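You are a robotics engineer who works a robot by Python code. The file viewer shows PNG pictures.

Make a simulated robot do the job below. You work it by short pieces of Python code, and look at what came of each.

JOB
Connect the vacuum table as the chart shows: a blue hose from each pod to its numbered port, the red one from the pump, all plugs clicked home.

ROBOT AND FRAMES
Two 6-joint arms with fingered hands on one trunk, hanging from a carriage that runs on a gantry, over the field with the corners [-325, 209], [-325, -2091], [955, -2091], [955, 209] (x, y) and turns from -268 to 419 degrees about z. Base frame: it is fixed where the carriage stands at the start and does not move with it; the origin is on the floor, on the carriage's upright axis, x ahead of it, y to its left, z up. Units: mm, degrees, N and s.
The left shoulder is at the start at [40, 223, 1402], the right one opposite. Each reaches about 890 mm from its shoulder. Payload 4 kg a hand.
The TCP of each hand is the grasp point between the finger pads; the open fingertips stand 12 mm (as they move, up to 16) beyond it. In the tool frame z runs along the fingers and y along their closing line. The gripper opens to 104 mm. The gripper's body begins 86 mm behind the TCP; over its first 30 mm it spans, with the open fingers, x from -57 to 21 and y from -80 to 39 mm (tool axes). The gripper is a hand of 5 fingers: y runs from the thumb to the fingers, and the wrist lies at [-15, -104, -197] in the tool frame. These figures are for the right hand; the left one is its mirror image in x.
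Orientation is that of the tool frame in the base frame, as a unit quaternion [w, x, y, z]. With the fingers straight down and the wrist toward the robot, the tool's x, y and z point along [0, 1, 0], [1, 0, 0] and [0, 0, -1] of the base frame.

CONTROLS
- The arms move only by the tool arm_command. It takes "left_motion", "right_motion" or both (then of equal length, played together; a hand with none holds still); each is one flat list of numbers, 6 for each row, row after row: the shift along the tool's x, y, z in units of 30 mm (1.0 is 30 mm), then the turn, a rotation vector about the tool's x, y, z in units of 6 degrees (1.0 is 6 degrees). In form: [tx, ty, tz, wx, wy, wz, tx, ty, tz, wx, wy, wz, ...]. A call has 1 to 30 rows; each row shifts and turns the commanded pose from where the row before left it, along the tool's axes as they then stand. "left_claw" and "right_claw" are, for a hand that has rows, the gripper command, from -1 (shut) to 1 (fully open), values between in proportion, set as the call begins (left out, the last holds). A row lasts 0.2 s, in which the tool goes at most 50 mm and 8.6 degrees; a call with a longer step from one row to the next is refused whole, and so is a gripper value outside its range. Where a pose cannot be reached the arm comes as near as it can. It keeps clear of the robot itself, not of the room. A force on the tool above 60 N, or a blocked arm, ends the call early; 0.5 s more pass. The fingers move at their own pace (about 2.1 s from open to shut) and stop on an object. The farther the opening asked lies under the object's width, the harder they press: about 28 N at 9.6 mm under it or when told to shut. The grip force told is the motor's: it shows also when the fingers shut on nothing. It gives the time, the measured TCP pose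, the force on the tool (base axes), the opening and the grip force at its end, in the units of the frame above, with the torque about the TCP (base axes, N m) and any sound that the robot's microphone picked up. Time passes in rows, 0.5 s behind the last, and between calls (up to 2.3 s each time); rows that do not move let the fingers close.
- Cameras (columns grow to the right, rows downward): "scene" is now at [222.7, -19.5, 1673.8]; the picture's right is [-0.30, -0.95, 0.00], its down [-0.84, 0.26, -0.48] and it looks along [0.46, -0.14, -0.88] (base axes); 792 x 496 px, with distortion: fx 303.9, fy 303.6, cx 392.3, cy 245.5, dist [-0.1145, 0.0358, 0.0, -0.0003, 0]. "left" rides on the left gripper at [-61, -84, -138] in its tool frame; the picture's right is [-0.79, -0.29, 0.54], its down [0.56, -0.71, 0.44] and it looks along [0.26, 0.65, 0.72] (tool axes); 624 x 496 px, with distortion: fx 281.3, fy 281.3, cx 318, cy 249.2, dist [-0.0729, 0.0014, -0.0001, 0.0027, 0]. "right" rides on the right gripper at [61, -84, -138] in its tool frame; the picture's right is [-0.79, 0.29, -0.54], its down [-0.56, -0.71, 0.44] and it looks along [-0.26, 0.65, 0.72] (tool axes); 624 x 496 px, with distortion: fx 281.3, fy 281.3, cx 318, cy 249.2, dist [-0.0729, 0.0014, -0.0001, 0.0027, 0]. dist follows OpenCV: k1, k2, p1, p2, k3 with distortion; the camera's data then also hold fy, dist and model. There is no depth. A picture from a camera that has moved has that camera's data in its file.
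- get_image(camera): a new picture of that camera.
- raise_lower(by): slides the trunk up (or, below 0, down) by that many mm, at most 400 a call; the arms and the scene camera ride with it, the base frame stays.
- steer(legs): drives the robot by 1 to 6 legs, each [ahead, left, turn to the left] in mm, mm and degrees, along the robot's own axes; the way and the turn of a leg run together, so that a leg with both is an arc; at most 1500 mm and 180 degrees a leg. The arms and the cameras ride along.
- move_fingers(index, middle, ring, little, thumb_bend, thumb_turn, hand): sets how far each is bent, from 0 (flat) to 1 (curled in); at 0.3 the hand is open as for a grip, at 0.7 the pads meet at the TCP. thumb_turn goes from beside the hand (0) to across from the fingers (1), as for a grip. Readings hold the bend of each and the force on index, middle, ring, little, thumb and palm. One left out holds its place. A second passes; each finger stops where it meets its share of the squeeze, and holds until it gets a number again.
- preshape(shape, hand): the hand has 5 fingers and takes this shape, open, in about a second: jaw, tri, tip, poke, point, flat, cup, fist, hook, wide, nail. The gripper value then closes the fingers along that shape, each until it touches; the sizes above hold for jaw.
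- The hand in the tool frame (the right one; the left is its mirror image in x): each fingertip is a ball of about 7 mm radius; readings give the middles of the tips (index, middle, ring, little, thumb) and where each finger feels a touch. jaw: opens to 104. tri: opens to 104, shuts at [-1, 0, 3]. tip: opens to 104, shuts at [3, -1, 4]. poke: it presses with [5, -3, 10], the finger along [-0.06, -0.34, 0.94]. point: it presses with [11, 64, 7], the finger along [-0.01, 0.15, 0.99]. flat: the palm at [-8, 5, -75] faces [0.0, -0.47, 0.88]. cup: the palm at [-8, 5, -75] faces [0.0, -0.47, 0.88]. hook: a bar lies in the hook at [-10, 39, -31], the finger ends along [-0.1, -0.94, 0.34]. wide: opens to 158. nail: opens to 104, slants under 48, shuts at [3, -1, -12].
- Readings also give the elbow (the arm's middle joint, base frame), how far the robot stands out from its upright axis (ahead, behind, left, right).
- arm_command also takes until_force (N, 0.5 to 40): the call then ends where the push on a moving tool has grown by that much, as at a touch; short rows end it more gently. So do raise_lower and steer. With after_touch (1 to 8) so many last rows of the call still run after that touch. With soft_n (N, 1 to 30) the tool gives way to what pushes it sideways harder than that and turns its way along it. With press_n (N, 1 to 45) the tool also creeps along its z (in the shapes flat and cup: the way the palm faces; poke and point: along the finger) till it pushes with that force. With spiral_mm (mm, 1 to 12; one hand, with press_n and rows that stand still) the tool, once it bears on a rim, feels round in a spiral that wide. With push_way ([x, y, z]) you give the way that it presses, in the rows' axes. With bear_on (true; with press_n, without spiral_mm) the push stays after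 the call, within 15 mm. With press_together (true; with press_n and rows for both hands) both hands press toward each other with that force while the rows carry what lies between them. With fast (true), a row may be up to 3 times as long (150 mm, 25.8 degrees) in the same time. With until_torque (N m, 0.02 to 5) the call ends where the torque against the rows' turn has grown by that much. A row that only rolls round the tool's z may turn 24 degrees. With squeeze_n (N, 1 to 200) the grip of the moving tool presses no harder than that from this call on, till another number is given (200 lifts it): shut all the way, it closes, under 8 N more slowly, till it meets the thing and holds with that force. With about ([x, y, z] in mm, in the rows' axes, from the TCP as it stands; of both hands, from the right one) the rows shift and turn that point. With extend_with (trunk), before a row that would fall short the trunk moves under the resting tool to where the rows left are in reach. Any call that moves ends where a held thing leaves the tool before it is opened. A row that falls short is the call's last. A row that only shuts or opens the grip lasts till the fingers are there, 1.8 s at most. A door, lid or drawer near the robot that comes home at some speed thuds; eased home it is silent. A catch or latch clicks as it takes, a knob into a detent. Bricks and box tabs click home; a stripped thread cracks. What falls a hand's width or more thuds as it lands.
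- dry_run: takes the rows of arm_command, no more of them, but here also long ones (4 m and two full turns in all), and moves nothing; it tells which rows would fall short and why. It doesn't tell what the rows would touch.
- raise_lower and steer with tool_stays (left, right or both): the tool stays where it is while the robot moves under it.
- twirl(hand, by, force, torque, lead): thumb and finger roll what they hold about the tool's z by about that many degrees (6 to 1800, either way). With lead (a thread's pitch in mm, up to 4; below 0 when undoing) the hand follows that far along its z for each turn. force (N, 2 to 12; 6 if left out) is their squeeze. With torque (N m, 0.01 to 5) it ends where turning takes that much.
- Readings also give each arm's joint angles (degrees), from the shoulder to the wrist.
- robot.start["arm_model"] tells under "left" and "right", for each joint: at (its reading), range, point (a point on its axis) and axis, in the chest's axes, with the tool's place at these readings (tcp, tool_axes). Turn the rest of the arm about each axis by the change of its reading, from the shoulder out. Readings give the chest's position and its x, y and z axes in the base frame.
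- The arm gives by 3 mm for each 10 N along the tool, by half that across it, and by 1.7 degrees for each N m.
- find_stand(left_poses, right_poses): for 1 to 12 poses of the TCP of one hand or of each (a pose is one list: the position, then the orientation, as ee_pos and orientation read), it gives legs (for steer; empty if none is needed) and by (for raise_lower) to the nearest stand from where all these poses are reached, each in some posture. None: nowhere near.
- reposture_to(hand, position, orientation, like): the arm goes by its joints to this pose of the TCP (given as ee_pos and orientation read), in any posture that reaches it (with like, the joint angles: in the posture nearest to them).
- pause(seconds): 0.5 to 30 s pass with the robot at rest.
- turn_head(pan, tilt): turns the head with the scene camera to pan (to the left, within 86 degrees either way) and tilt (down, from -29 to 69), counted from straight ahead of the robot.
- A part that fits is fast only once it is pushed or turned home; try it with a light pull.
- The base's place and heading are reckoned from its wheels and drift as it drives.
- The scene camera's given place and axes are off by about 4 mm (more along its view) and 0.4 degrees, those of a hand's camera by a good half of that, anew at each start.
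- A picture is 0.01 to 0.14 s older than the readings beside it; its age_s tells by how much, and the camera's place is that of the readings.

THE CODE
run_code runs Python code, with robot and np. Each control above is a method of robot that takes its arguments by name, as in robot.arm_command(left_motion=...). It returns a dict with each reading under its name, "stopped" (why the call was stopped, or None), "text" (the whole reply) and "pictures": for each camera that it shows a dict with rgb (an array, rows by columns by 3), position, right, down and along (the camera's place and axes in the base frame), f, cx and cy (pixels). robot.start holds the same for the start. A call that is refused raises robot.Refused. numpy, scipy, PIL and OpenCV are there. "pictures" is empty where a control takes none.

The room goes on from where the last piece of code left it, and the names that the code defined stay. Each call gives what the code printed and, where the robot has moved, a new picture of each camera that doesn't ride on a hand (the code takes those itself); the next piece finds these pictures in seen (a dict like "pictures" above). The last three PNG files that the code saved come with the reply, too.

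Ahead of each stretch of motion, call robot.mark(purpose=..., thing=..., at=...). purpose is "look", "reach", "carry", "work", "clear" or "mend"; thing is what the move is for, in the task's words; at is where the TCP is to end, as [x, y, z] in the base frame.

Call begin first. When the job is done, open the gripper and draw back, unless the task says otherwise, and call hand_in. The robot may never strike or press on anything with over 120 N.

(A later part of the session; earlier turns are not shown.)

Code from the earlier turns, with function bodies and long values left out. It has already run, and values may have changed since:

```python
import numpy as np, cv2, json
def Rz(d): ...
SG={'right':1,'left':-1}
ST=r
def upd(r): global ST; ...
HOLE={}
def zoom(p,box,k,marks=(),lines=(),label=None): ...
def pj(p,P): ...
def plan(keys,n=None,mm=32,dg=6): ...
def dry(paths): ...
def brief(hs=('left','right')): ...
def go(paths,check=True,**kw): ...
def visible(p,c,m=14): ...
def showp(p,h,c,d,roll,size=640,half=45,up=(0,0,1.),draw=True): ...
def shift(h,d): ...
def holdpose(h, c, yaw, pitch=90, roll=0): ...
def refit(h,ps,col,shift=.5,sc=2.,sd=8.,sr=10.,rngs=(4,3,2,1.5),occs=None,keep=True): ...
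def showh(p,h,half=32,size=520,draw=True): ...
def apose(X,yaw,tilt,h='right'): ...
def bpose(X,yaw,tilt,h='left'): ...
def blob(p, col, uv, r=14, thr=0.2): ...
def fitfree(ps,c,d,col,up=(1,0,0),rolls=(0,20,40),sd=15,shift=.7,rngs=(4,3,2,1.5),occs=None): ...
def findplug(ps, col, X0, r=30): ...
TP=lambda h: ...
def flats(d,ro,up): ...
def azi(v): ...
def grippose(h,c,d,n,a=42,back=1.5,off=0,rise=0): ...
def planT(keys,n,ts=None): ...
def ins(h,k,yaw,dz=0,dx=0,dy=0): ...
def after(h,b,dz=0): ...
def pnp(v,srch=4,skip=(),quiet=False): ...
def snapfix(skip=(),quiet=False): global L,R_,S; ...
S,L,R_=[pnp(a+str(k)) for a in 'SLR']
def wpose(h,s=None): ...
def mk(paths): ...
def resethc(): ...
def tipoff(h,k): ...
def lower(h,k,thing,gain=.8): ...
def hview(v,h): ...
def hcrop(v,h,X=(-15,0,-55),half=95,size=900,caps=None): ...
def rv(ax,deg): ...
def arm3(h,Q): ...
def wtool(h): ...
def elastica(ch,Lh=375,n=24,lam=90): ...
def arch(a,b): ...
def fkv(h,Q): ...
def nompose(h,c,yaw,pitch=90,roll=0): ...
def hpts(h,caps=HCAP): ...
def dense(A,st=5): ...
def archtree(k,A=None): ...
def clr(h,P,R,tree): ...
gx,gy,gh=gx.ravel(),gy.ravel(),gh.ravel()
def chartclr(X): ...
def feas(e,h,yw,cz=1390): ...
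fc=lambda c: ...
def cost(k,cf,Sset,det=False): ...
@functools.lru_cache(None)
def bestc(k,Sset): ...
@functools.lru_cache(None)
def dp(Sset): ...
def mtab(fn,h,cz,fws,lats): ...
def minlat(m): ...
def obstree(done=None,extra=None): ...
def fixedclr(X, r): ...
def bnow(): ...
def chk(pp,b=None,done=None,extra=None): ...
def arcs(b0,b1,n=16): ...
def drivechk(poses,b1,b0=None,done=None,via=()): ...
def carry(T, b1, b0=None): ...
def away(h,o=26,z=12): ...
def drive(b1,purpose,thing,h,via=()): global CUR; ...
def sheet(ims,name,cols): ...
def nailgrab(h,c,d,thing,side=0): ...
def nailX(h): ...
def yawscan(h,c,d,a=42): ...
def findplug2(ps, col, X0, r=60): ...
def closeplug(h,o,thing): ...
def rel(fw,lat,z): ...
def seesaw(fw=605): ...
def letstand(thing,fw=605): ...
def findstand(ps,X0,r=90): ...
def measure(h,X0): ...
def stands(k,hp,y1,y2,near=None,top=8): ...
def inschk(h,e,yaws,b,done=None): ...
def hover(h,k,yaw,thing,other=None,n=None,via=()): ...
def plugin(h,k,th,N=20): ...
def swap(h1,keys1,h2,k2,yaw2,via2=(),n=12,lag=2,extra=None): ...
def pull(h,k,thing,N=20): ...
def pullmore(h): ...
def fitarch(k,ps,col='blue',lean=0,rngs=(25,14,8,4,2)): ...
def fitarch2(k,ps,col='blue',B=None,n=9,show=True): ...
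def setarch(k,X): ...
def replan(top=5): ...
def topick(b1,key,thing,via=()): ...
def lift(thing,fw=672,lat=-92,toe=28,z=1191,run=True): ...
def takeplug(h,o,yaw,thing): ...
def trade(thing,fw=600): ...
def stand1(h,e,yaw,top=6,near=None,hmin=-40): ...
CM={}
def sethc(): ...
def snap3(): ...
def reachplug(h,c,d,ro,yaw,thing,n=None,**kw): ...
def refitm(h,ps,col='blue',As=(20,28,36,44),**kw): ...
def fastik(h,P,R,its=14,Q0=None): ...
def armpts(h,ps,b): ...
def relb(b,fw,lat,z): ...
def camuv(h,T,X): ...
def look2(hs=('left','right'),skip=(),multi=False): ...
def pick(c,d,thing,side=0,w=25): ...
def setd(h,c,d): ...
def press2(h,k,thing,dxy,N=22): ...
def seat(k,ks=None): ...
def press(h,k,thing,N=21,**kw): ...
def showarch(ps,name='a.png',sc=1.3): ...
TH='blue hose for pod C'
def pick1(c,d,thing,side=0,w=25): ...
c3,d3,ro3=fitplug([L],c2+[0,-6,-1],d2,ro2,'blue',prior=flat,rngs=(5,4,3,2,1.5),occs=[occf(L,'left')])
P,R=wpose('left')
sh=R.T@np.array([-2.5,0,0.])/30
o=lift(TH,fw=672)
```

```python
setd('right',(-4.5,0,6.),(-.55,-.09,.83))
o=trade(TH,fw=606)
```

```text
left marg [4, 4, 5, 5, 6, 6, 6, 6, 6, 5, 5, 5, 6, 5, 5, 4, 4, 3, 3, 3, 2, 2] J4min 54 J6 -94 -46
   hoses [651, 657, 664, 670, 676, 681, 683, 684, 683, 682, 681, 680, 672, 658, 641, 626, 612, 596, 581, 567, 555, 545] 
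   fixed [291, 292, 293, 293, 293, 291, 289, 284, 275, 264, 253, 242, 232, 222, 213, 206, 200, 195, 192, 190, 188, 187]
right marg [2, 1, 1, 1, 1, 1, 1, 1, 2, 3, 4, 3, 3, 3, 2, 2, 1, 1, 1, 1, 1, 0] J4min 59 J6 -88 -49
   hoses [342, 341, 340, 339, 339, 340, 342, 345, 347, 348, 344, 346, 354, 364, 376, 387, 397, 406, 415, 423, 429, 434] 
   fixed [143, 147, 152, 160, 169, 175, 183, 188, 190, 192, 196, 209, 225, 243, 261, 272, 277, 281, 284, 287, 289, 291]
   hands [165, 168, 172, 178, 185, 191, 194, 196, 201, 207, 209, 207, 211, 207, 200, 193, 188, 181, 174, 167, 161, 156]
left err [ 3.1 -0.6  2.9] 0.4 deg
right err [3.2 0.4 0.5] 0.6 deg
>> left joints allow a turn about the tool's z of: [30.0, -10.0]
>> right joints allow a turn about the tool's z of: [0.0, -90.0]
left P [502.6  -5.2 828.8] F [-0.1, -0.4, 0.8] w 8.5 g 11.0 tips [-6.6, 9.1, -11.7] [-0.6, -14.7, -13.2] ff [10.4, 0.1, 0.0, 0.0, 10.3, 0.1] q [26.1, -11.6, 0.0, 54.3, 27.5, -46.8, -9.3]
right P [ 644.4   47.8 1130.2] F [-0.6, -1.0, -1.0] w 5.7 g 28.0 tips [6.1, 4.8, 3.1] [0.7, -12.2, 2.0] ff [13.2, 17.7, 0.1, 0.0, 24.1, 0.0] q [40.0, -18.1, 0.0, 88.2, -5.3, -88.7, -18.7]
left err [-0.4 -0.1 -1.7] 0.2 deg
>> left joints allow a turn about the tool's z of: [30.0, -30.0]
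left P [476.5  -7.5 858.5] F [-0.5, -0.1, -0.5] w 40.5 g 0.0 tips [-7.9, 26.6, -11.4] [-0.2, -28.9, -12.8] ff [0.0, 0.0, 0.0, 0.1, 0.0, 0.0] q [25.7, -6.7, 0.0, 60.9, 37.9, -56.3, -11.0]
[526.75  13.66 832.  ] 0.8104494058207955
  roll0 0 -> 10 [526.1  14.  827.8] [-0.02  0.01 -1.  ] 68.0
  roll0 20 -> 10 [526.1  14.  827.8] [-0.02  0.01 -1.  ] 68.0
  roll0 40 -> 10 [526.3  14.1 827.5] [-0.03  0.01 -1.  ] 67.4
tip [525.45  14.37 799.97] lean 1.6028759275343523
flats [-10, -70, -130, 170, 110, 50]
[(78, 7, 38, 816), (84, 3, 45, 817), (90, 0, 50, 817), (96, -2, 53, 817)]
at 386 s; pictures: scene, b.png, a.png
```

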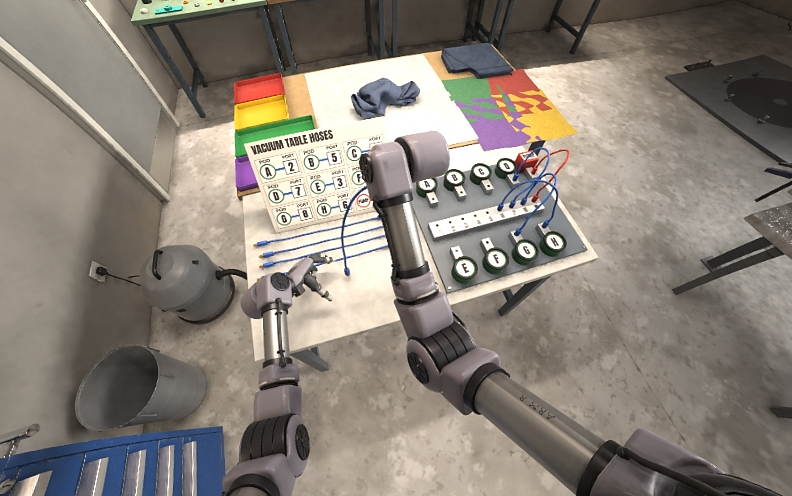

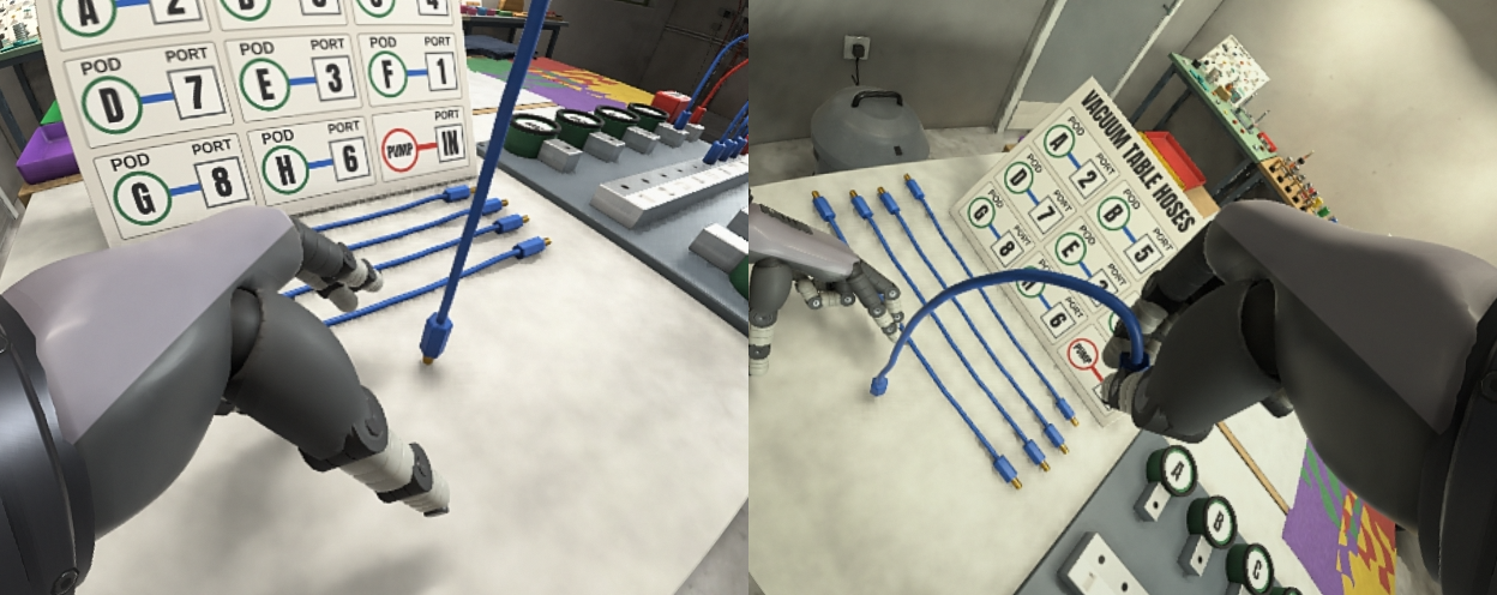

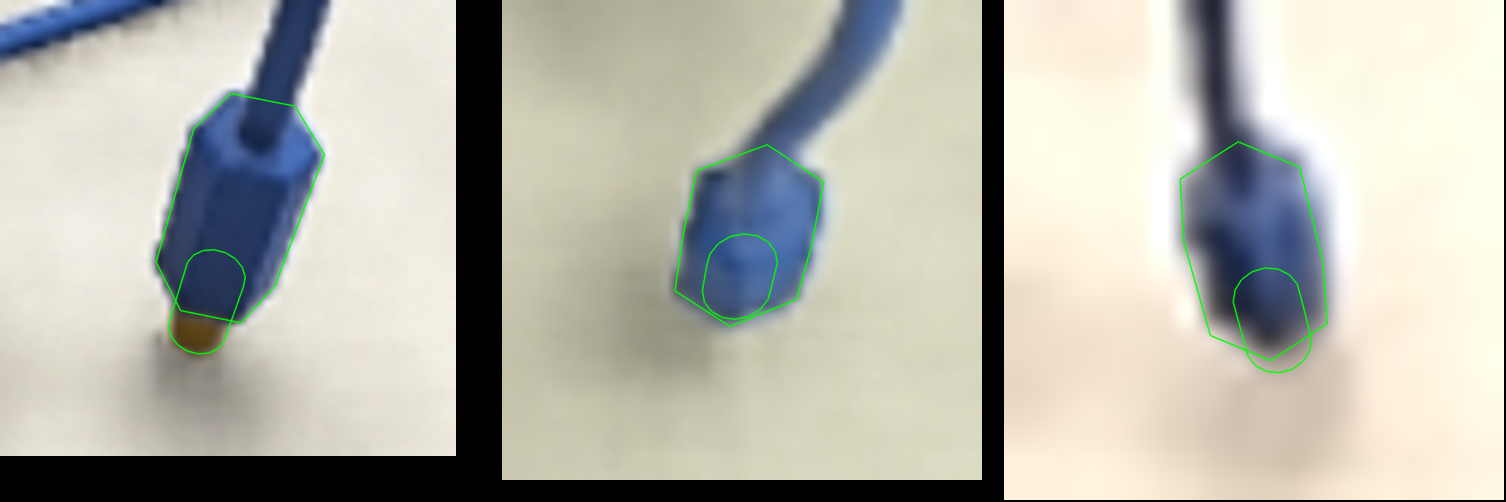

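```python
takeplug('left',o,86,TH)
for y1,y2 in((-45,30),(-30,15),(-15,15),(0,15),(-30,30)): print(y1,y2);stands('C','left',y1,y2,top=3)
```

```text
left marg [7, 7, 6, 5, 4, 3, 3] J4min 48 J6 -54 -41
   hoses [567, 561, 552, 542, 533, 524, 518] 
   fixed [191, 183, 176, 172, 171, 171, 172]
left err [-0.4  0.8  0.2] 0.4 deg
>> left joints allow a turn about the tool's z of: [20.0, -10.0]
left P [524.7  15.7 834.7] F [0.0, 0.0, -0.2] w 33.1 g 0.0 tips [-7.1, 23.5, 3.4] [-0.3, -25.4, 3.1] ff [0.1, 0.1, 0.0, 0.1, 0.1, 0.0] q [29.4, -12.5, 0.0, 48.5, 32.1, -41.3, -6.0]
c [525.68  14.57 828.98] d [-0.02  0.01 -1.  ] roll 9 n [28] sd [0.5 0.8 1.3 1.5 1.1 1.6] rms 0.30 
in tool [ 3.7 -1.6  5.2] [ 0.64 -0.    0.77] [[-7.1, 23.5, 3.4], [10.0, 23.1, 4.4], [25.4, -8.0, -55.5], [42.0, -10.4, -62.6], [-0.3, -25.4, 3.1]]
left err [-0.8  0.2  1.6] 0.0 deg
>> left joints allow a turn about the tool's z of: [20.0, -10.0]
left P [523.8  15.3 837.1] F [-0.1, 0.9, 0.3] w 6.1 g 28.6 tips [-6.5, 6.2, 3.3] [-0.9, -11.2, 2.7] ff [10.8, 14.8, 0.1, 0.0, 24.3, 0.0] q [29.0, -12.5, 0.0, 49.3, 31.9, -41.7, -5.7]
[[-6.5, 6.2, 3.3], [9.8, 8.5, 4.6], [26.8, -5.9, -64.9], [43.4, -7.5, -70.5], [-0.9, -11.2, 2.7]] [[-3.9, 2.6, 2.2], [9.1, 5.4, 3.9], None, None, [1.3, -7.6, 1.4]]
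left in hand [ 3.9 -1.   7. ] [ 0.64 -0.    0.77] [-0.76 -0.1   0.64]
c [523.1   17.68 829.93] d [ 0.15  0.19 -0.97] roll 5 n [0, 14] sd [1.  0.7 1.9 1.6 3.4 4.1] rms 0.61 [ 0.   0.  -0.  -0.2]
left in hand [5.5 1.9 4.6] [0.5  0.19 0.85] [-0.82 -0.21  0.53]
-45 30
(645, 35, 25) -0.8 -5.1 843
(660, 35, 25) -2.1 -5.7 845
(660, 50, 25) -4.1 -7.4 860
-30 15
(600, 35, 25) -2.6 -7.8 836
(615, 50, 25) -4.6 -8.0 853
(585, 95, 20) -5.1 -8.5 910
-15 15
(570, 20, 25) -2.6 -6.8 819
(570, 35, 25) -4.7 -7.9 834
(585, 20, 25) -3.9 -8.8 820
0 15
(480, 35, 15) -0.0 -3.6 865
(495, 35, 15) -1.2 -4.9 864
(510, 20, 20) -1.7 -5.0 834
-30 30
(615, 20, 25) -0.5 -3.7 823
(630, 20, 25) -1.6 -5.1 825
(615, 35, 25) -2.6 -5.8 838
at 390 s; pictures: scene, a.png, b.png
```

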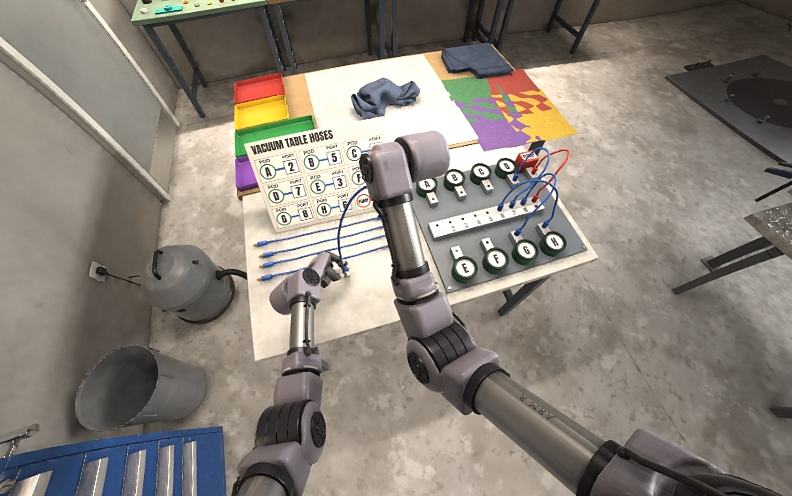

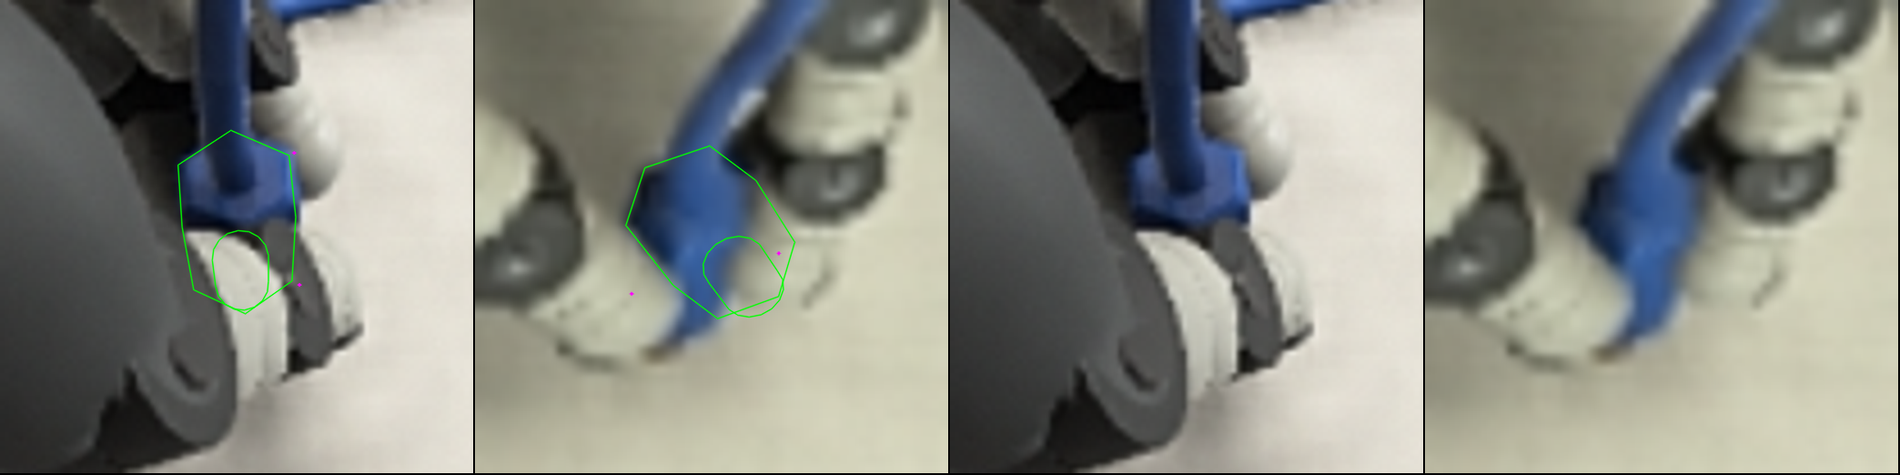

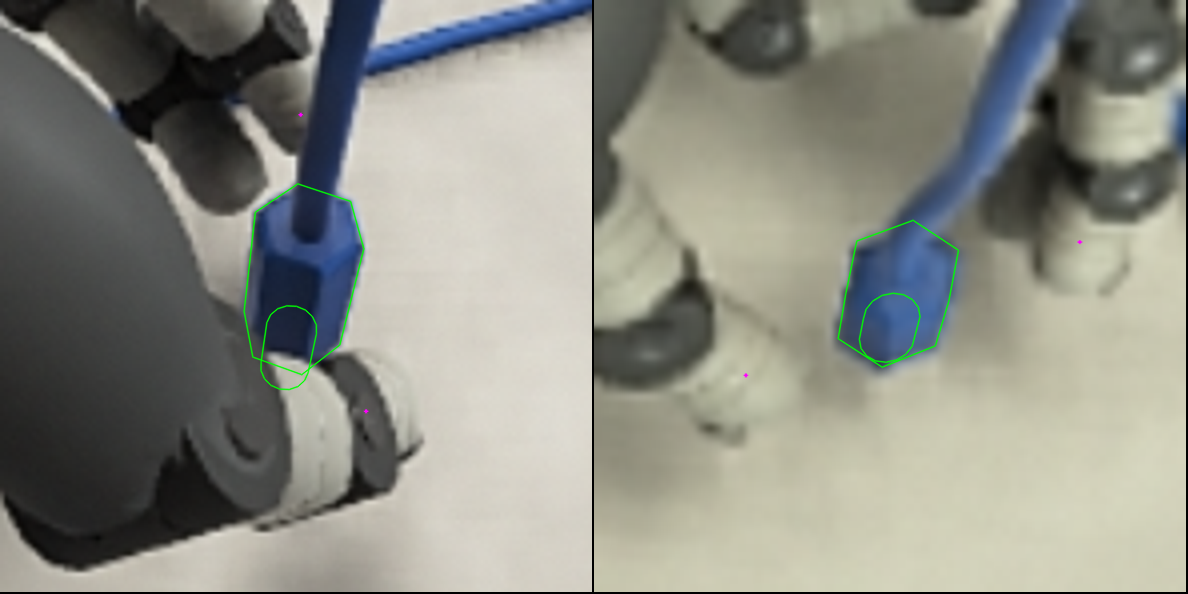

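```python
setd('left',(3.8,.5,5.5),(.54,-.09,.83))
print(np.unique(gx)[[0,-1]],np.unique(gy)[[0,-1]],np.unique(gh))
for y in (-60,-45,-30,-15,0,15,30): stand1('left','C',y,top=3,near=(600,-100,10))
for y in (0,15,30,45): stand1('right','4',y,top=3,near=(600,-100,10))
```

```text
[300 945] [-760  185] [-40 -35 -30 -25 -20 -15 -10  -5   0   5  10  15  20  25  30  35  40  45  50  55  60  65  70  75  80  85  90  95 100 105 110 115 120 125]
left C -60 [((600, -100, -10), np.float64(43.3), np.float64(28.7)), ((645, -85, 5), np.float64(29.4), np.float64(8.7)), ((615, -85, -5), np.float64(37.6), np.float64(13.7))]
left C -45 [((615, -85, 10), np.float64(26.5), np.float64(3.6)), ((600, -85, 5), np.float64(30.7), np.float64(11.6)), ((615, -70, 10), np.float64(24.6), np.float64(11.4))]
left C -30 [((585, -100, 10), np.float64(27.4), np.float64(25.1)), ((600, -100, 15), np.float64(23.2), np.float64(6.0)), ((600, -115, 10), np.float64(28.9), np.float64(21.4))]
left C -15 [((600, -100, 15), np.float64(20.1), np.float64(18.1)), ((585, -115, 10), np.float64(26.2), np.float64(24.3)), ((600, -85, 15), np.float64(18.1), np.float64(16.1))]
left C 0 [((600, -100, 10), np.float64(22.7), np.float64(20.0)), ((600, -85, 10), np.float64(20.7), np.float64(18.0)), ((600, -100, 15), np.float64(17.1), np.float64(14.6))]
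left C 15 [((600, -100, 10), np.float64(18.3), np.float64(15.4)), ((600, -100, 15), np.float64(13.0), np.float64(10.1)), ((600, -85, 10), np.float64(16.0), np.float64(13.2))]
left C 30 [((600, -100, 10), np.float64(11.4), np.float64(8.4)), ((585, -100, 10), np.float64(10.9), np.float64(8.0)), ((615, -100, 10), np.float64(11.8), np.float64(8.7))]
right 4 0 [((585, -100, 75), np.float64(9.3), np.float64(4.6)), ((570, -100, 70), np.float64(8.5), np.float64(3.8)), ((555, -85, 65), np.float64(8.8), np.float64(4.0))]
right 4 15 [((585, -100, 65), np.float64(8.6), np.float64(3.3)), ((600, -100, 70), np.float64(10.2), np.float64(4.6)), ((570, -85, 60), np.float64(9.2), np.float64(3.9))]
right 4 30 [((585, -85, 50), np.float64(9.1), np.float64(3.9)), ((570, -70, 45), np.float64(9.8), np.float64(4.7)), ((600, -70, 50), np.float64(8.6), np.float64(3.2))]
right 4 45 [((600, -100, 45), np.float64(9.4), np.float64(4.5)), ((585, -85, 40), np.float64(9.0), np.float64(4.3)), ((570, -70, 35), np.float64(8.1), np.float64(3.7))]
at 390 s; pictures: none, as the robot has not moved
```

```python
def evalpose(h,e,y,b,T=None):
    T=T or obstree();C=np.array([b[0],b[1],b[3]]);A=Rz(b[2])
    ps=[ins(h,e,y,dz=z) for z in(27,-5)];X,mg,Q=armpts(h,ps,b);W=[(x@A.T+C,r) for x,r in X]
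    return mg.min(),Q[:,2].min(),min((T.query(x)[0]-r-3).min() for x,r in W),min((chartclr(x)-r).min() for x,r in W)
import time;t0=time.time();T=obstree();res=[]
for hd in (0,10,15,20,25,30,35):
  for x in range(420,700,30):
    for y in range(-60,140,25):
        b=(x,y,hd,1390)
        rr=[(yw,)+evalpose('right','4',yw,b,T) for yw in (25,35)]
        rr=[q for q in rr if q[1]>0 and q[2]>15]
        if not rr: continue
        ll=[(yw,)+evalpose('left','C',yw,b,T) for yw in (-45,-30,-10,5)]
        ll=[q for q in ll if q[1]>0 and q[2]>15]
        if ll: res.append((b,max(ll,key=lambda q:min(q[1]*15,q[4])),rr[0]))
    if time.time()-t0>100: break
print(time.time()-t0,len(res))
res.sort(key=lambda r:-min(r[1][1]*15,r[1][4],r[2][1]*15))
for r_ in res[:15]: print(r_[0],np.round(r_[1]),np.round(r_[2]))
```

```text
72.66563487052917 58
(540, 40, 20, 1390) [-30.   4.  28.  47.  69.] [ 25.   3. 105.  34. 261.]
(540, 115, 10, 1390) [-45.   6.  32.  36.  44.] [ 25.   7. 103.  34. 261.]
(510, 65, 10, 1390) [-30.   9.  42.  47.  42.] [ 35.   3.  92.  30. 262.]
(420, 65, 10, 1390) [ 5.  3. 37. 64. 50.] [ 25.   4.  77.  34. 261.]
(540, 65, 15, 1390) [-30.   3.  47.  47.  48.] [ 25.   3. 104.  34. 261.]
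(480, 40, 15, 1390) [-10.   4.  43.  55.  46.] [ 25.   3.  93.  34. 261.]
(570, 90, 15, 1390) [-45.   3.  39.  36.  53.] [ 25.   6. 109.  34. 261.]
(450, 65, 10, 1390) [-10.   7.  37.  55.  38.] [ 25.   3.  84.  34. 261.]
(450, -10, 20, 1390) [ 5.  4. 17. 64. 83.] [ 25.   2.  87.  34. 261.]
(450, 40, 10, 1390) [-10.  10.  36.  55.  44.] [ 35.   2.  77.  30. 262.]
(600, 65, 15, 1390) [-45.   3.  55.  36.  54.] [ 35.   2. 109.  30. 262.]
(510, 90, 10, 1390) [-30.   6.  43.  47.  36.] [ 25.   4.  97.  34. 261.]
(540, 90, 10, 1390) [-45.   9.  31.  36.  50.] [ 25.   2. 102.  34. 261.]
(480, 15, 15, 1390) [-10.   7.  41.  55.  52.] [ 35.   2.  87.  30. 262.]
(600, 40, 20, 1390) [-45.   3.  42.  36.  76.] [ 35.   2. 111.  30. 262.]
at 390 s; pictures: none, as the robot has not moved
```

```python
b1=(540,40,20,1390)
inschk('left','C',range(-45,-9,5),b1);inschk('right','4',range(15,46,5),b1)
TLd=holdpose('left',(1040,175,935),-30);TRd=holdpose('right',(950,55,945),27)
print(camuv('right',TRd,HOLE['C']+[0,0,30]),camuv('left',TLd,HOLE['4']+[0,0,30]),camuv('right',ins('right','4',27,26),HOLE['C']+[0,0,30]))
TL,TR=carry(TLd,b1),carry(TRd,b1)
pp=plan({'left':[shift('left',[0,-3,30]),TL],'right':[TR]},n=12);chk(pp);print(dry(pp),TL[0],TR[0])
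for via in ([(500,-330,50)],[(480,-250,40)],[(470,-150,28)]):
    print(via);drivechk({'left':TL,'right':TR},b1,via=via)
```

```text
left C [(-45, 'm-99', 'J4 17', 'h36', 'f10'), (-40, 'm-99', 'J4 17', 'h40', 'f11'), (-35, 'm-99', 'J4 17', 'h45', 'f12'), (-30, 'm4', 'J4 28', 'h47', 'f13'), (-25, 'm1', 'J4 41', 'h48', 'f12'), (-20, 'm0', 'J4 49', 'h50', 'f12'), (-15, 'm-2', 'J4 55', 'h52', 'f12'), (-10, 'm-4', 'J4 59', 'h54', 'f12')]
right 4 [(15, 'm-2', 'J4 106', 'h38', 'f63'), (20, 'm0', 'J4 106', 'h36', 'f65'), (25, 'm3', 'J4 105', 'h34', 'f67'), (30, 'm5', 'J4 104', 'h32', 'f70'), (35, 'm7', 'J4 102', 'h30', 'f72'), (40, 'm9', 'J4 101', 'h25', 'f72'), (45, 'm10', 'J4 99', 'h20', 'f73')]
(305, 225, 'dist', 359) (454, 329, 'dist', 266) (308, 198, 'dist', 290)
left marg [2, 0, 1, 1, 2, 2, 2, 1, 0, -2, -3, -4] J4min 52 J6 -87 -43
   hoses [519, 519, 519, 517, 515, 513, 509, 502, 495, 488, 482, 478] 
   fixed [176, 184, 191, 200, 212, 224, 235, 247, 259, 259, 253, 249]
right marg [0, -2, -3, -4, -5, -5, -3, -1, 1, 3, 5, 6] J4min 91 J6 -91 -71
   hoses [427, 420, 411, 404, 398, 395, 390, 381, 375, 372, 371, 371] 
   fixed [297, 305, 298, 280, 262, 244, 221, 202, 188, 179, 175, 173]
   hands [144, 138, 139, 144, 140, 140, 136, 126, 118, 113, 110, 108]
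(False, ["left hand would fall short: row 10, 11, 12 (row 10: the arm would meet the robot's body; short by 14.0 mm and 4.0 degrees; another posture of the arm reaches the last pose; with extend_with the robot looks for a place from which the rows are in reach)", "right hand would fall short: row 2, 3, 4, 5, 6, 7, 8 (row 2: the arm would meet the robot's body; short by 14.0 mm and 2.0 degrees; another posture of the arm reaches the last pose; with extend_with the robot looks for a place from which the rows are in reach)"]) [573.9  -86.7  941.61] [ 657.26 -211.52  952.46]
[(500, -330, 50)]
drive x max 540 y max 39
left drive hoses [478, 458, 437, 415, 390, 365, 340, 314, 289, 263, 237, 211, 185, 159, 159, 147, 135, 124, 114, 104, 96, 89, 84, 78, 73, 71, 71, 73] 
   fixed [249, 232, 215, 199, 183, 168, 155, 142, 131, 122, 115, 111, 109, 110, 110, 119, 120, 109, 102, 99, 100, 98, 96, 97, 96, 90, 79, 72]
right drive hoses [371, 356, 342, 327, 312, 298, 284, 270, 256, 242, 230, 217, 206, 195, 195, 187, 178, 169, 160, 152, 143, 134, 126, 118, 109, 101, 88, 75] 
   fixed [173, 161, 150, 139, 130, 122, 115, 110, 103, 95, 88, 85, 84, 84, 84, 84, 84, 84, 84, 85, 88, 91, 97, 103, 105, 107, 110, 114]
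[(480, -250, 40)]
drive x max 540 y max 40
left drive hoses [478, 456, 433, 407, 379, 351, 322, 293, 264, 235, 205, 176, 146, 118, 118, 108, 99, 91, 83, 78, 73, 70, 68, 66, 65, 66, 69, 73] 
   fixed [249, 231, 213, 196, 180, 165, 151, 139, 129, 122, 117, 116, 117, 121, 121, 125, 121, 117, 111, 106, 103, 102, 101, 98, 94, 87, 78, 72]
right drive hoses [371, 356, 341, 325, 310, 295, 280, 265, 250, 237, 223, 211, 199, 188, 188, 180, 172, 163, 154, 146, 138, 130, 122, 114, 106, 97, 86, 75] 
   fixed [173, 160, 148, 137, 127, 119, 112, 107, 98, 90, 85, 84, 84, 84, 84, 84, 84, 84, 85, 88, 90, 94, 100, 103, 104, 107, 110, 114]
[(470, -150, 28)]
drive x max 540 y max 39
left drive hoses [478, 455, 428, 398, 367, 335, 303, 270, 237, 204, 170, 137, 104, 73, 73, 65, 59, 54, 50, 49, 49, 51, 52, 53, 56, 61, 66, 73] 
   fixed [249, 230, 212, 194, 178, 163, 150, 139, 130, 125, 117, 114, 127, 119, 119, 125, 125, 120, 116, 113, 110, 104, 100, 96, 92, 84, 78, 72]
right drive hoses [371, 356, 340, 325, 309, 293, 277, 262, 247, 232, 218, 206, 190, 172, 172, 165, 157, 150, 144, 137, 132, 125, 118, 111, 104, 94, 84, 75] 
   fixed [173, 160, 148, 136, 126, 117, 110, 104, 94, 87, 84, 84, 84, 84, 84, 84, 84, 85, 88, 90, 93, 98, 102, 103, 104, 107, 110, 114]
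at 390 s; pictures: scene
```

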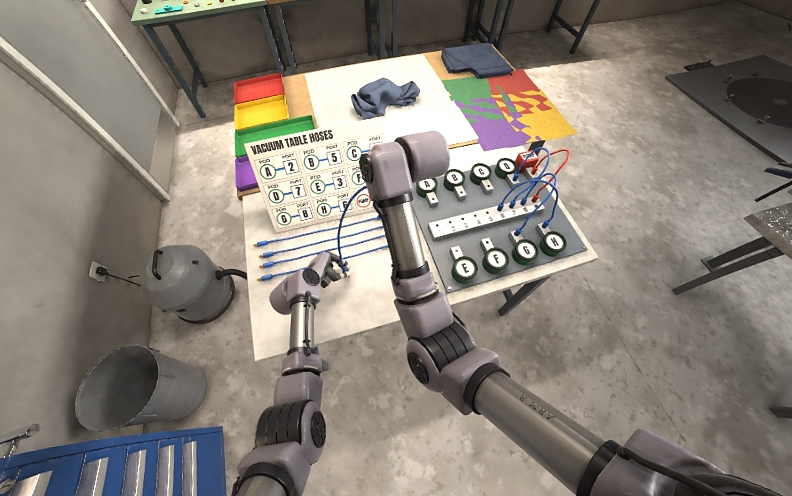

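```python
t0=time.time();res=[]
for hd in (6,10,14,18):
  for x in range(480,601,20):
    for y in range(20,141,15):
        b=(x,y,hd,1390)
        rr=evalpose('right','4',37,b,T)
        if rr[0]<3: continue
        ll=[(yw,)+evalpose('left','C',yw,b,T) for yw in (-45,-37,-30,-22,-15)]
        ll=[q for q in ll if q[1]>2 and q[2]>33]
        if ll: res.append((b,max(ll,key=lambda q:min(q[1]*8,q[4])),rr,len(ll)))
print(time.time()-t0,len(res))
res.sort(key=lambda r:-min(r[1][1]*8,r[1][4],r[2][0]*9))
for r_ in res[:15]: print(r_[0],np.round(r_[1]),np.round(r_[2]),r_[3])
```

```text
34.891502380371094 79
(540, 65, 14, 1390) [-37.   6.  36.  44.  54.] [  6.  99.  29. 262.] 2
(500, 50, 14, 1390) [-22.   6.  38.  50.  53.] [  6.  91.  29. 262.] 2
(520, 65, 14, 1390) [-30.   6.  37.  47.  51.] [  7.  96.  29. 262.] 2
(520, 80, 10, 1390) [-37.   9.  34.  44.  45.] [  5.  93.  29. 262.] 3
(480, 65, 10, 1390) [-22.   9.  36.  50.  44.] [  5.  85.  29. 262.] 2
(540, 35, 18, 1390) [-30.   5.  37.  47.  65.] [  5. 100.  29. 262.] 2
(480, 50, 14, 1390) [-15.   5.  37.  52.  47.] [  7.  88.  29. 262.] 1
(520, 50, 14, 1390) [-30.   8.  36.  47.  55.] [  5.  95.  29. 262.] 2
(560, 80, 14, 1390) [-45.   5.  34.  36.  57.] [  8. 103.  29. 262.] 2
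(480, 35, 14, 1390) [-15.   7.  36.  52.  50.] [  5.  87.  29. 262.] 1
(500, 80, 10, 1390) [-30.   8.  35.  47.  42.] [  6.  90.  29. 262.] 3
(520, 95, 10, 1390) [-37.   7.  35.  44.  41.] [  8.  94.  29. 262.] 2
(480, 80, 10, 1390) [-22.   7.  37.  50.  41.] [  7.  85.  29. 262.] 2
(500, 20, 18, 1390) [-15.   5.  37.  52.  57.] [  6.  93.  29. 262.] 1
(500, 95, 10, 1390) [-30.   7.  36.  47.  38.] [  9.  90.  29. 262.] 2
at 390 s; pictures: none, as the robot has not moved
```

```python
b1=(520,55,13,1390)
inschk('left','C',range(-36,-15,4),b1);inschk('right','4',range(24,46,4),b1)
TLd=holdpose('left',(1040,188,935),-28,88);TRd=holdpose('right',(955,50,945),36)
print(camuv('right',TRd,HOLE['C']+[0,0,30]),camuv('left',TLd,HOLE['4']+[0,0,30]),camuv('left',ins('left','C',-28,26),(955,50,945)))
TL,TR=carry(TLd,b1),carry(TRd,b1)
kR=[holdpose('right',rel(590,150,1075),116,62),holdpose('right',rel(500,135,990),116,80),TR]
pp=plan({'left':[shift('left',[-4,-3,30]),TL],'right':kR},n=12);chk(pp);print(dry(pp),TL[0],TR[0])
for via in ([(490,-300,46)],):
    print(via);drivechk({'left':TL,'right':TR},b1,via=via)
```

```text
left C [(-36, 'm-99', 'J4 17', 'h44', 'f12'), (-32, 'm8', 'J4 34', 'h46', 'f12'), (-28, 'm6', 'J4 43', 'h47', 'f13'), (-24, 'm5', 'J4 49', 'h48', 'f12'), (-20, 'm3', 'J4 54', 'h50', 'f12'), (-16, 'm1', 'J4 58', 'h51', 'f12')]
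right 4 [(24, 'm0', 'J4 99', 'h34', 'f67'), (28, 'm1', 'J4 97', 'h33', 'f69'), (32, 'm2', 'J4 96', 'h31', 'f72'), (36, 'm4', 'J4 95', 'h29', 'f72'), (40, 'm5', 'J4 93', 'h25', 'f72'), (44, 'm6', 'J4 91', 'h21', 'f73')]
(322, 225, 'dist', 359) (467, 319, 'dist', 270) (648, 208, 'dist', 225)
left marg [2, 1, 1, 1, 2, 2, 2, 2, 2, 2, 1, 1] J4min 52 J6 -84 -43
   hoses [520, 522, 523, 524, 525, 527, 530, 532, 533, 534, 534, 534] 
   fixed [175, 182, 188, 197, 208, 221, 233, 244, 255, 264, 272, 277]
right marg [1, 3, 5, 6, 6, 7, 8, 10, 10, 10, 9, 9] J4min 91 J6 -94 -81
   hoses [421, 406, 390, 379, 373, 362, 346, 337, 337, 341, 347, 351] 
   fixed [295, 302, 286, 265, 245, 226, 210, 190, 179, 176, 176, 178]
   hands [153, 162, 176, 179, 172, 168, 151, 140, 131, 125, 121, 119]
(True, ['every row is in reach']) [517.29 -66.84 941.6 ] [ 633.81 -179.46  952.46]
[(490, -300, 46)]
drive x max 534 y max 55
left drive hoses [534, 512, 487, 460, 433, 406, 379, 351, 323, 294, 266, 237, 207, 178, 178, 168, 158, 148, 138, 129, 121, 113, 105, 98, 93, 89, 87, 86] 
   fixed [277, 256, 236, 218, 201, 185, 172, 159, 149, 140, 134, 124, 113, 108, 108, 101, 87, 77, 71, 70, 74, 83, 86, 84, 77, 63, 52, 47]
right drive hoses [351, 341, 331, 322, 311, 294, 275, 257, 239, 221, 204, 187, 170, 155, 155, 149, 143, 137, 130, 124, 118, 111, 105, 98, 92, 85, 78, 69] 
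   fixed [178, 164, 150, 138, 126, 117, 109, 104, 102, 93, 87, 84, 84, 84, 84, 84, 85, 86, 88, 91, 94, 99, 104, 107, 109, 111, 114, 117]
at 390 s; pictures: scene
```

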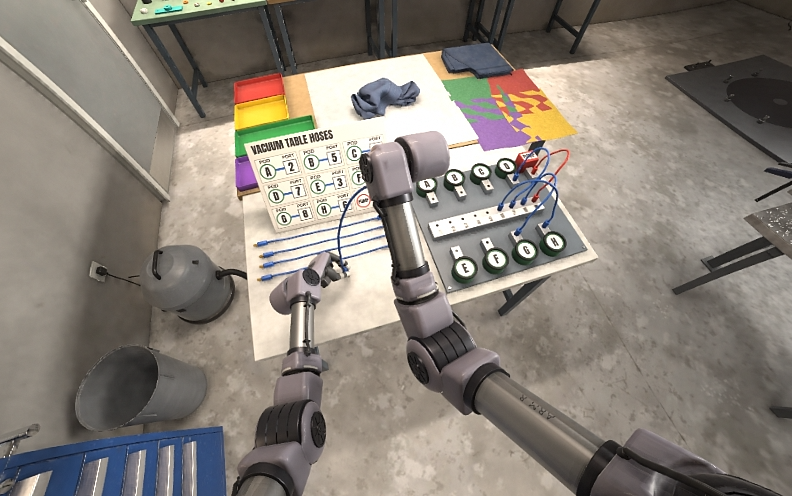

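```python
robot.mark(purpose='carry',thing=TH,at=TL[0].round(0).tolist())
r=go(pp,check=False);r=drive(b1,'carry',TH,'left',via);print(r['stopped']);look2(['left','right'],multi=True)
```

```text
left err [ 0.6 -1.8  0.4] 0.4 deg
right err [-0.  -1.1 -0.9] 0.2 deg
>> left joints allow a turn about the tool's z of: [50.0, 0.0]
>> right joints allow a turn about the tool's z of: [20.0, -90.0]
left P [517.9 -68.7 942. ] F [-0.7, 0.4, -0.3] w 4.9 g 27.6 tips [-6.3, 4.4, 3.6] [-0.4, -12.2, 3.2] ff [9.6, 16.8, 0.1, 0.1, 25.4, 0.1] q [23.2, -11.8, 0.0, 80.4, 36.9, -84.2, -26.4]
right P [ 633.8 -180.6  951.6] F [-0.5, 0.2, -0.5] w 5.3 g 28.5 tips [6.8, 4.0, 2.3] [0.4, -12.5, 2.4] ff [9.4, 19.6, 0.0, 0.0, 24.7, 0.0] q [-3.4, -1.9, 0.0, 116.2, 40.5, -81.2, -8.1]
[ 523.1   56.7   12.3 1391.5]
None
S130 n [-0.15  0.02  0.74  0.    0.   -0.01] {'1': 0.1, '2': 0.1, '3': 0.1, '4': 0.1, '5': 0.1, 'B': 0.1, 'C': 0.9, 'E': 0.0}
L130 n [ 0.39  1.19 -1.42 -0.13  0.02 -0.12] {'2': 0.1, '3': 0.0, '4': 0.0, '5': 0.0, 'B': 0.2, 'F': 0.1}
R130 n [-0.38 -0.99  0.07 -0.01  0.03 -0.03] {'1': 0.2, '2': 0.1, '3': 0.0, 'A': 0.1, 'B': 0.1, 'C': 0.3, 'F': 0.3}
20 0 [ 4.7 -0.1  4.7] [ 0.49 -0.17  0.86] 7 19.8
20 30 [ 3.7 -0.8  2.5] [ 0.34 -0.16  0.93] 15 17.2
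28 0 [ 4.5 -1.4  3.7] [ 0.43 -0.12  0.89] 19 20.7
28 30 [ 4.6 -1.6  3.4] [ 0.42 -0.11  0.9 ] -8 21.3
36 0 [4.2 0.1 5.9] [ 0.56 -0.18  0.81] 5 15.1
36 30 [ 7.9 -0.2  5. ] [ 0.5  -0.17  0.85] 10 18.1
44 0 [ 4.  -0.1  5.3] [ 0.53 -0.17  0.83] 9 16.1
44 30 [ 3.8 -1.6  3.6] [ 0.45 -0.11  0.89] -8 22.5
left in hand [ 3.8 -1.6  3.6] [ 0.45 -0.12  0.89] [0.17 0.98 0.04]
20 0 [-4.5  1.9  4.1] [-0.34 -0.11  0.93] 19 28.2
20 30 [-4.   2.3  4. ] [-0.34 -0.11  0.93] 20 30.8
28 0 [-4.   2.3  4.1] [-0.35 -0.12  0.93] 20 28.9
28 30 [-4.   2.3  4. ] [-0.34 -0.11  0.93] 20 30.9
36 0 [-4.4  2.   4.2] [-0.35 -0.12  0.93] 21 28.3
36 30 [-4.3  2.1  4.1] [-0.34 -0.12  0.93] 20 29.6
44 0 [-3.7  2.5  4. ] [-0.35 -0.12  0.93] 20 29.5
44 30 [-3.   1.2  3.8] [-0.47 -0.13  0.87] 37 14.2
right in hand [-4.   2.3  4. ] [-0.34 -0.11  0.93] [-0.36  0.93 -0.02]
at 398 s; pictures: scene, a.png, b.png
```

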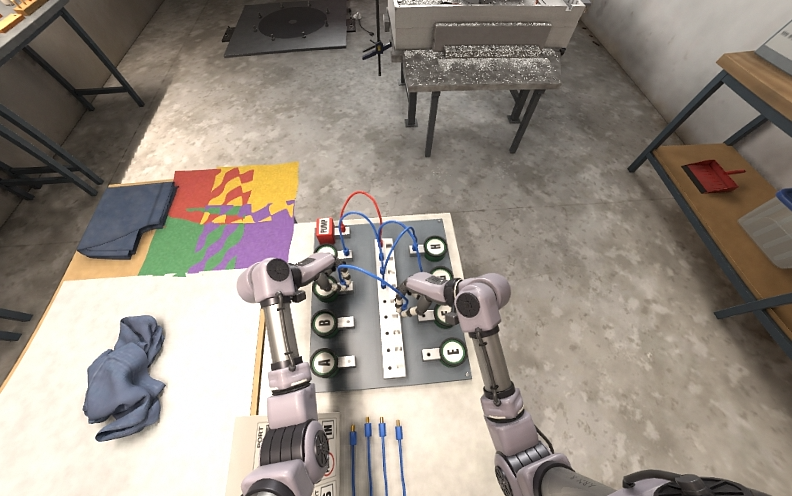

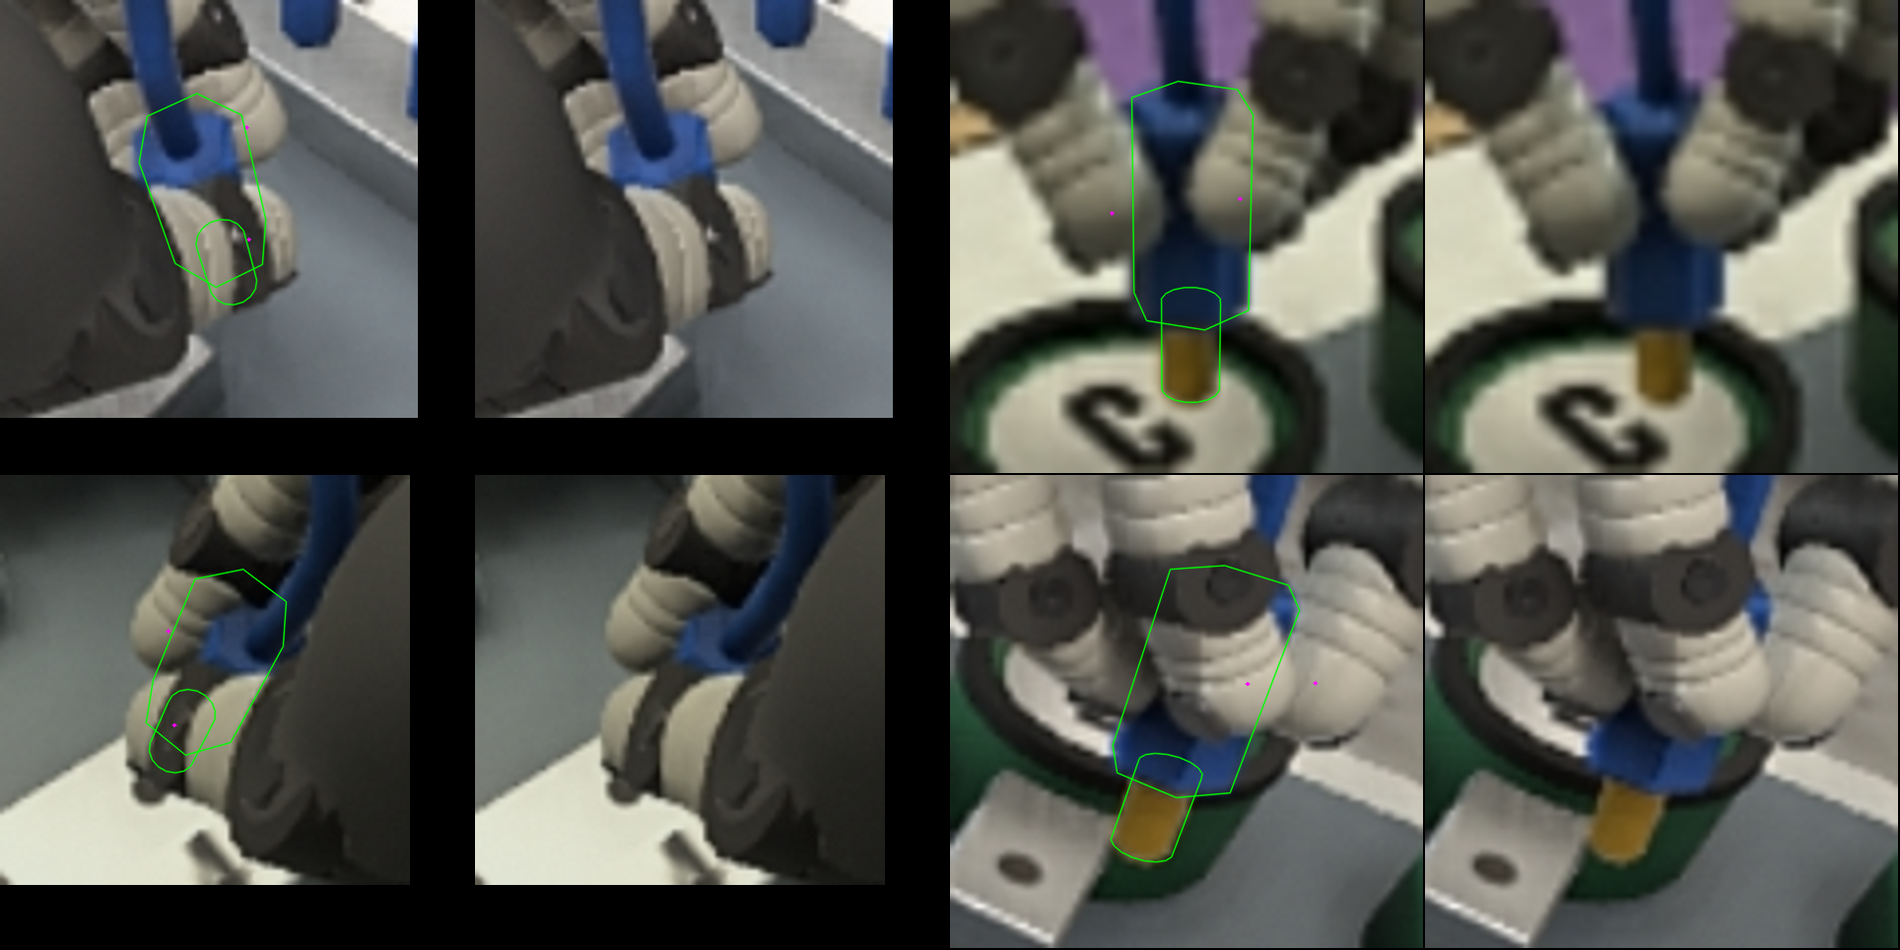

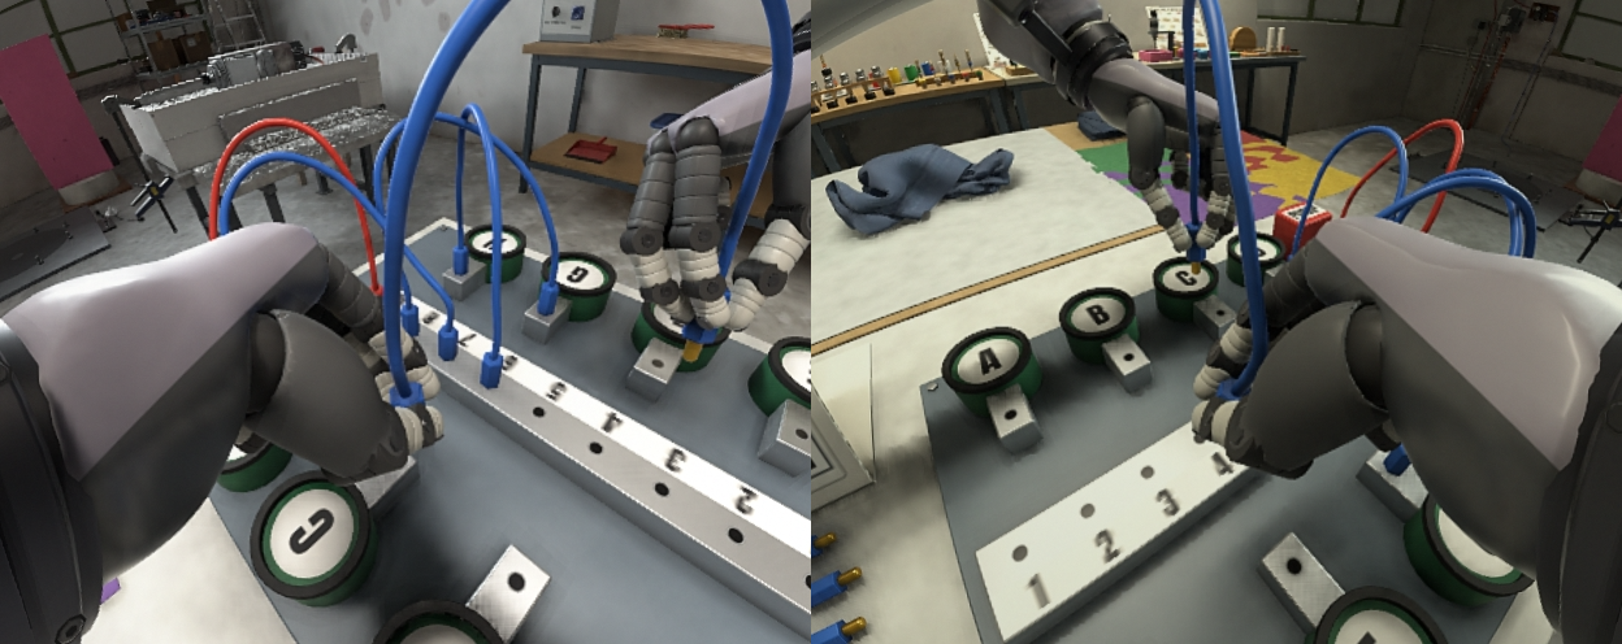

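```python
def occf(p,h):
    P,R=wpose(h);T=np.array(ST[h+'_fingertips']);s=SG[h];it,tt=T[0],T[4]
    own=np.linalg.norm(p['position']-(P+R@CM[h][0]))<25;tri=ST.get(h+'_shape')=='tri' and ST[h+'_gripper_width']<12
    if own and tri: caps=[(tt,tt+[s*.5,-11,-20],8.5),(tt+[s*.5,-11,-20],[s*2,-35,-52],12),([s*2,-35,-52],[-s*2,-35,-85],19)]
    else: caps=[(it,it+[s*2,13,-14],8.0),(it+[s*2,13,-14],[s*11,41,-32],9.5),(tt,tt+[s*.5,-11,-20],10.0),(tt+[s*.5,-11,-20],[s*2,-35,-52],14),([s*2,-35,-52],[-s*2,-35,-85],21)]
    M=np.zeros(p['rgb'].shape[:2],'u1')
    for a,b,rr in caps:
        for t in np.linspace(0,1,9):
            X=P+R@(np.array(a)*(1-t)+np.array(b)*t);z=(X-p['position'])@p['R'][:,2]
            if z>20 and visible(p,X,-30): u=pj(p,X)[0];cv2.circle(M,(int(round(u[0])),int(round(u[1]))),int(np.ceil(rr*p['f']/z)),1,-1)
    f=lambda q:M[int(np.clip(q[1],0,M.shape[0]-1)),int(np.clip(q[0],0,M.shape[1]-1))]>0
    f.M=M;return f
ims=[]
for h in('left','right'):
    own,oth=(R_,L) if h=='right' else (L,R_);o_='left' if h=='right' else 'right'
    oc=[occf(own,h),occf(oth,o_)]
    refit(h,[own,oth],'blue',occs=oc,shift=.3,sc=3.,sd=10,sr=20,rngs=(7,5,4,3,2,1.5))
    m=dict(own);m['rgb']=(own['rgb']*(1-.5*oc[0].M[...,None])).astype('u1')
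    ims+=[showh(own,h,size=480),showh(m,h,size=480,draw=False),showh(oth,h,size=480),showh(S,h,size=480)]
sheet(ims,'a.png',4)
```

```text
c [1043.53  185.12  935.18] d [-0.03 -0.05 -1.  ] roll -10 n [15, 31] sd [0.3 0.2 0.4 0.8 0.5 1.8] rms 0.62 [-0. -0. -0.  0.]
left in hand [ 5.8 -1.8  3.9] [ 0.46 -0.1   0.88] [ 0.31  0.95 -0.06]
c [961.23  46.95 947.29] d [-0.16  0.16 -0.97] roll 1 n [0, 42] sd [0.2 1.5 1.  1.4 0.5 1.6] rms 0.63 [ 0.  0. -0.  0.]
right in hand [-3.1  2.9  3.9] [-0.35 -0.12  0.93] [-0.37  0.93 -0.01]
at 398 s; pictures: a.png
```

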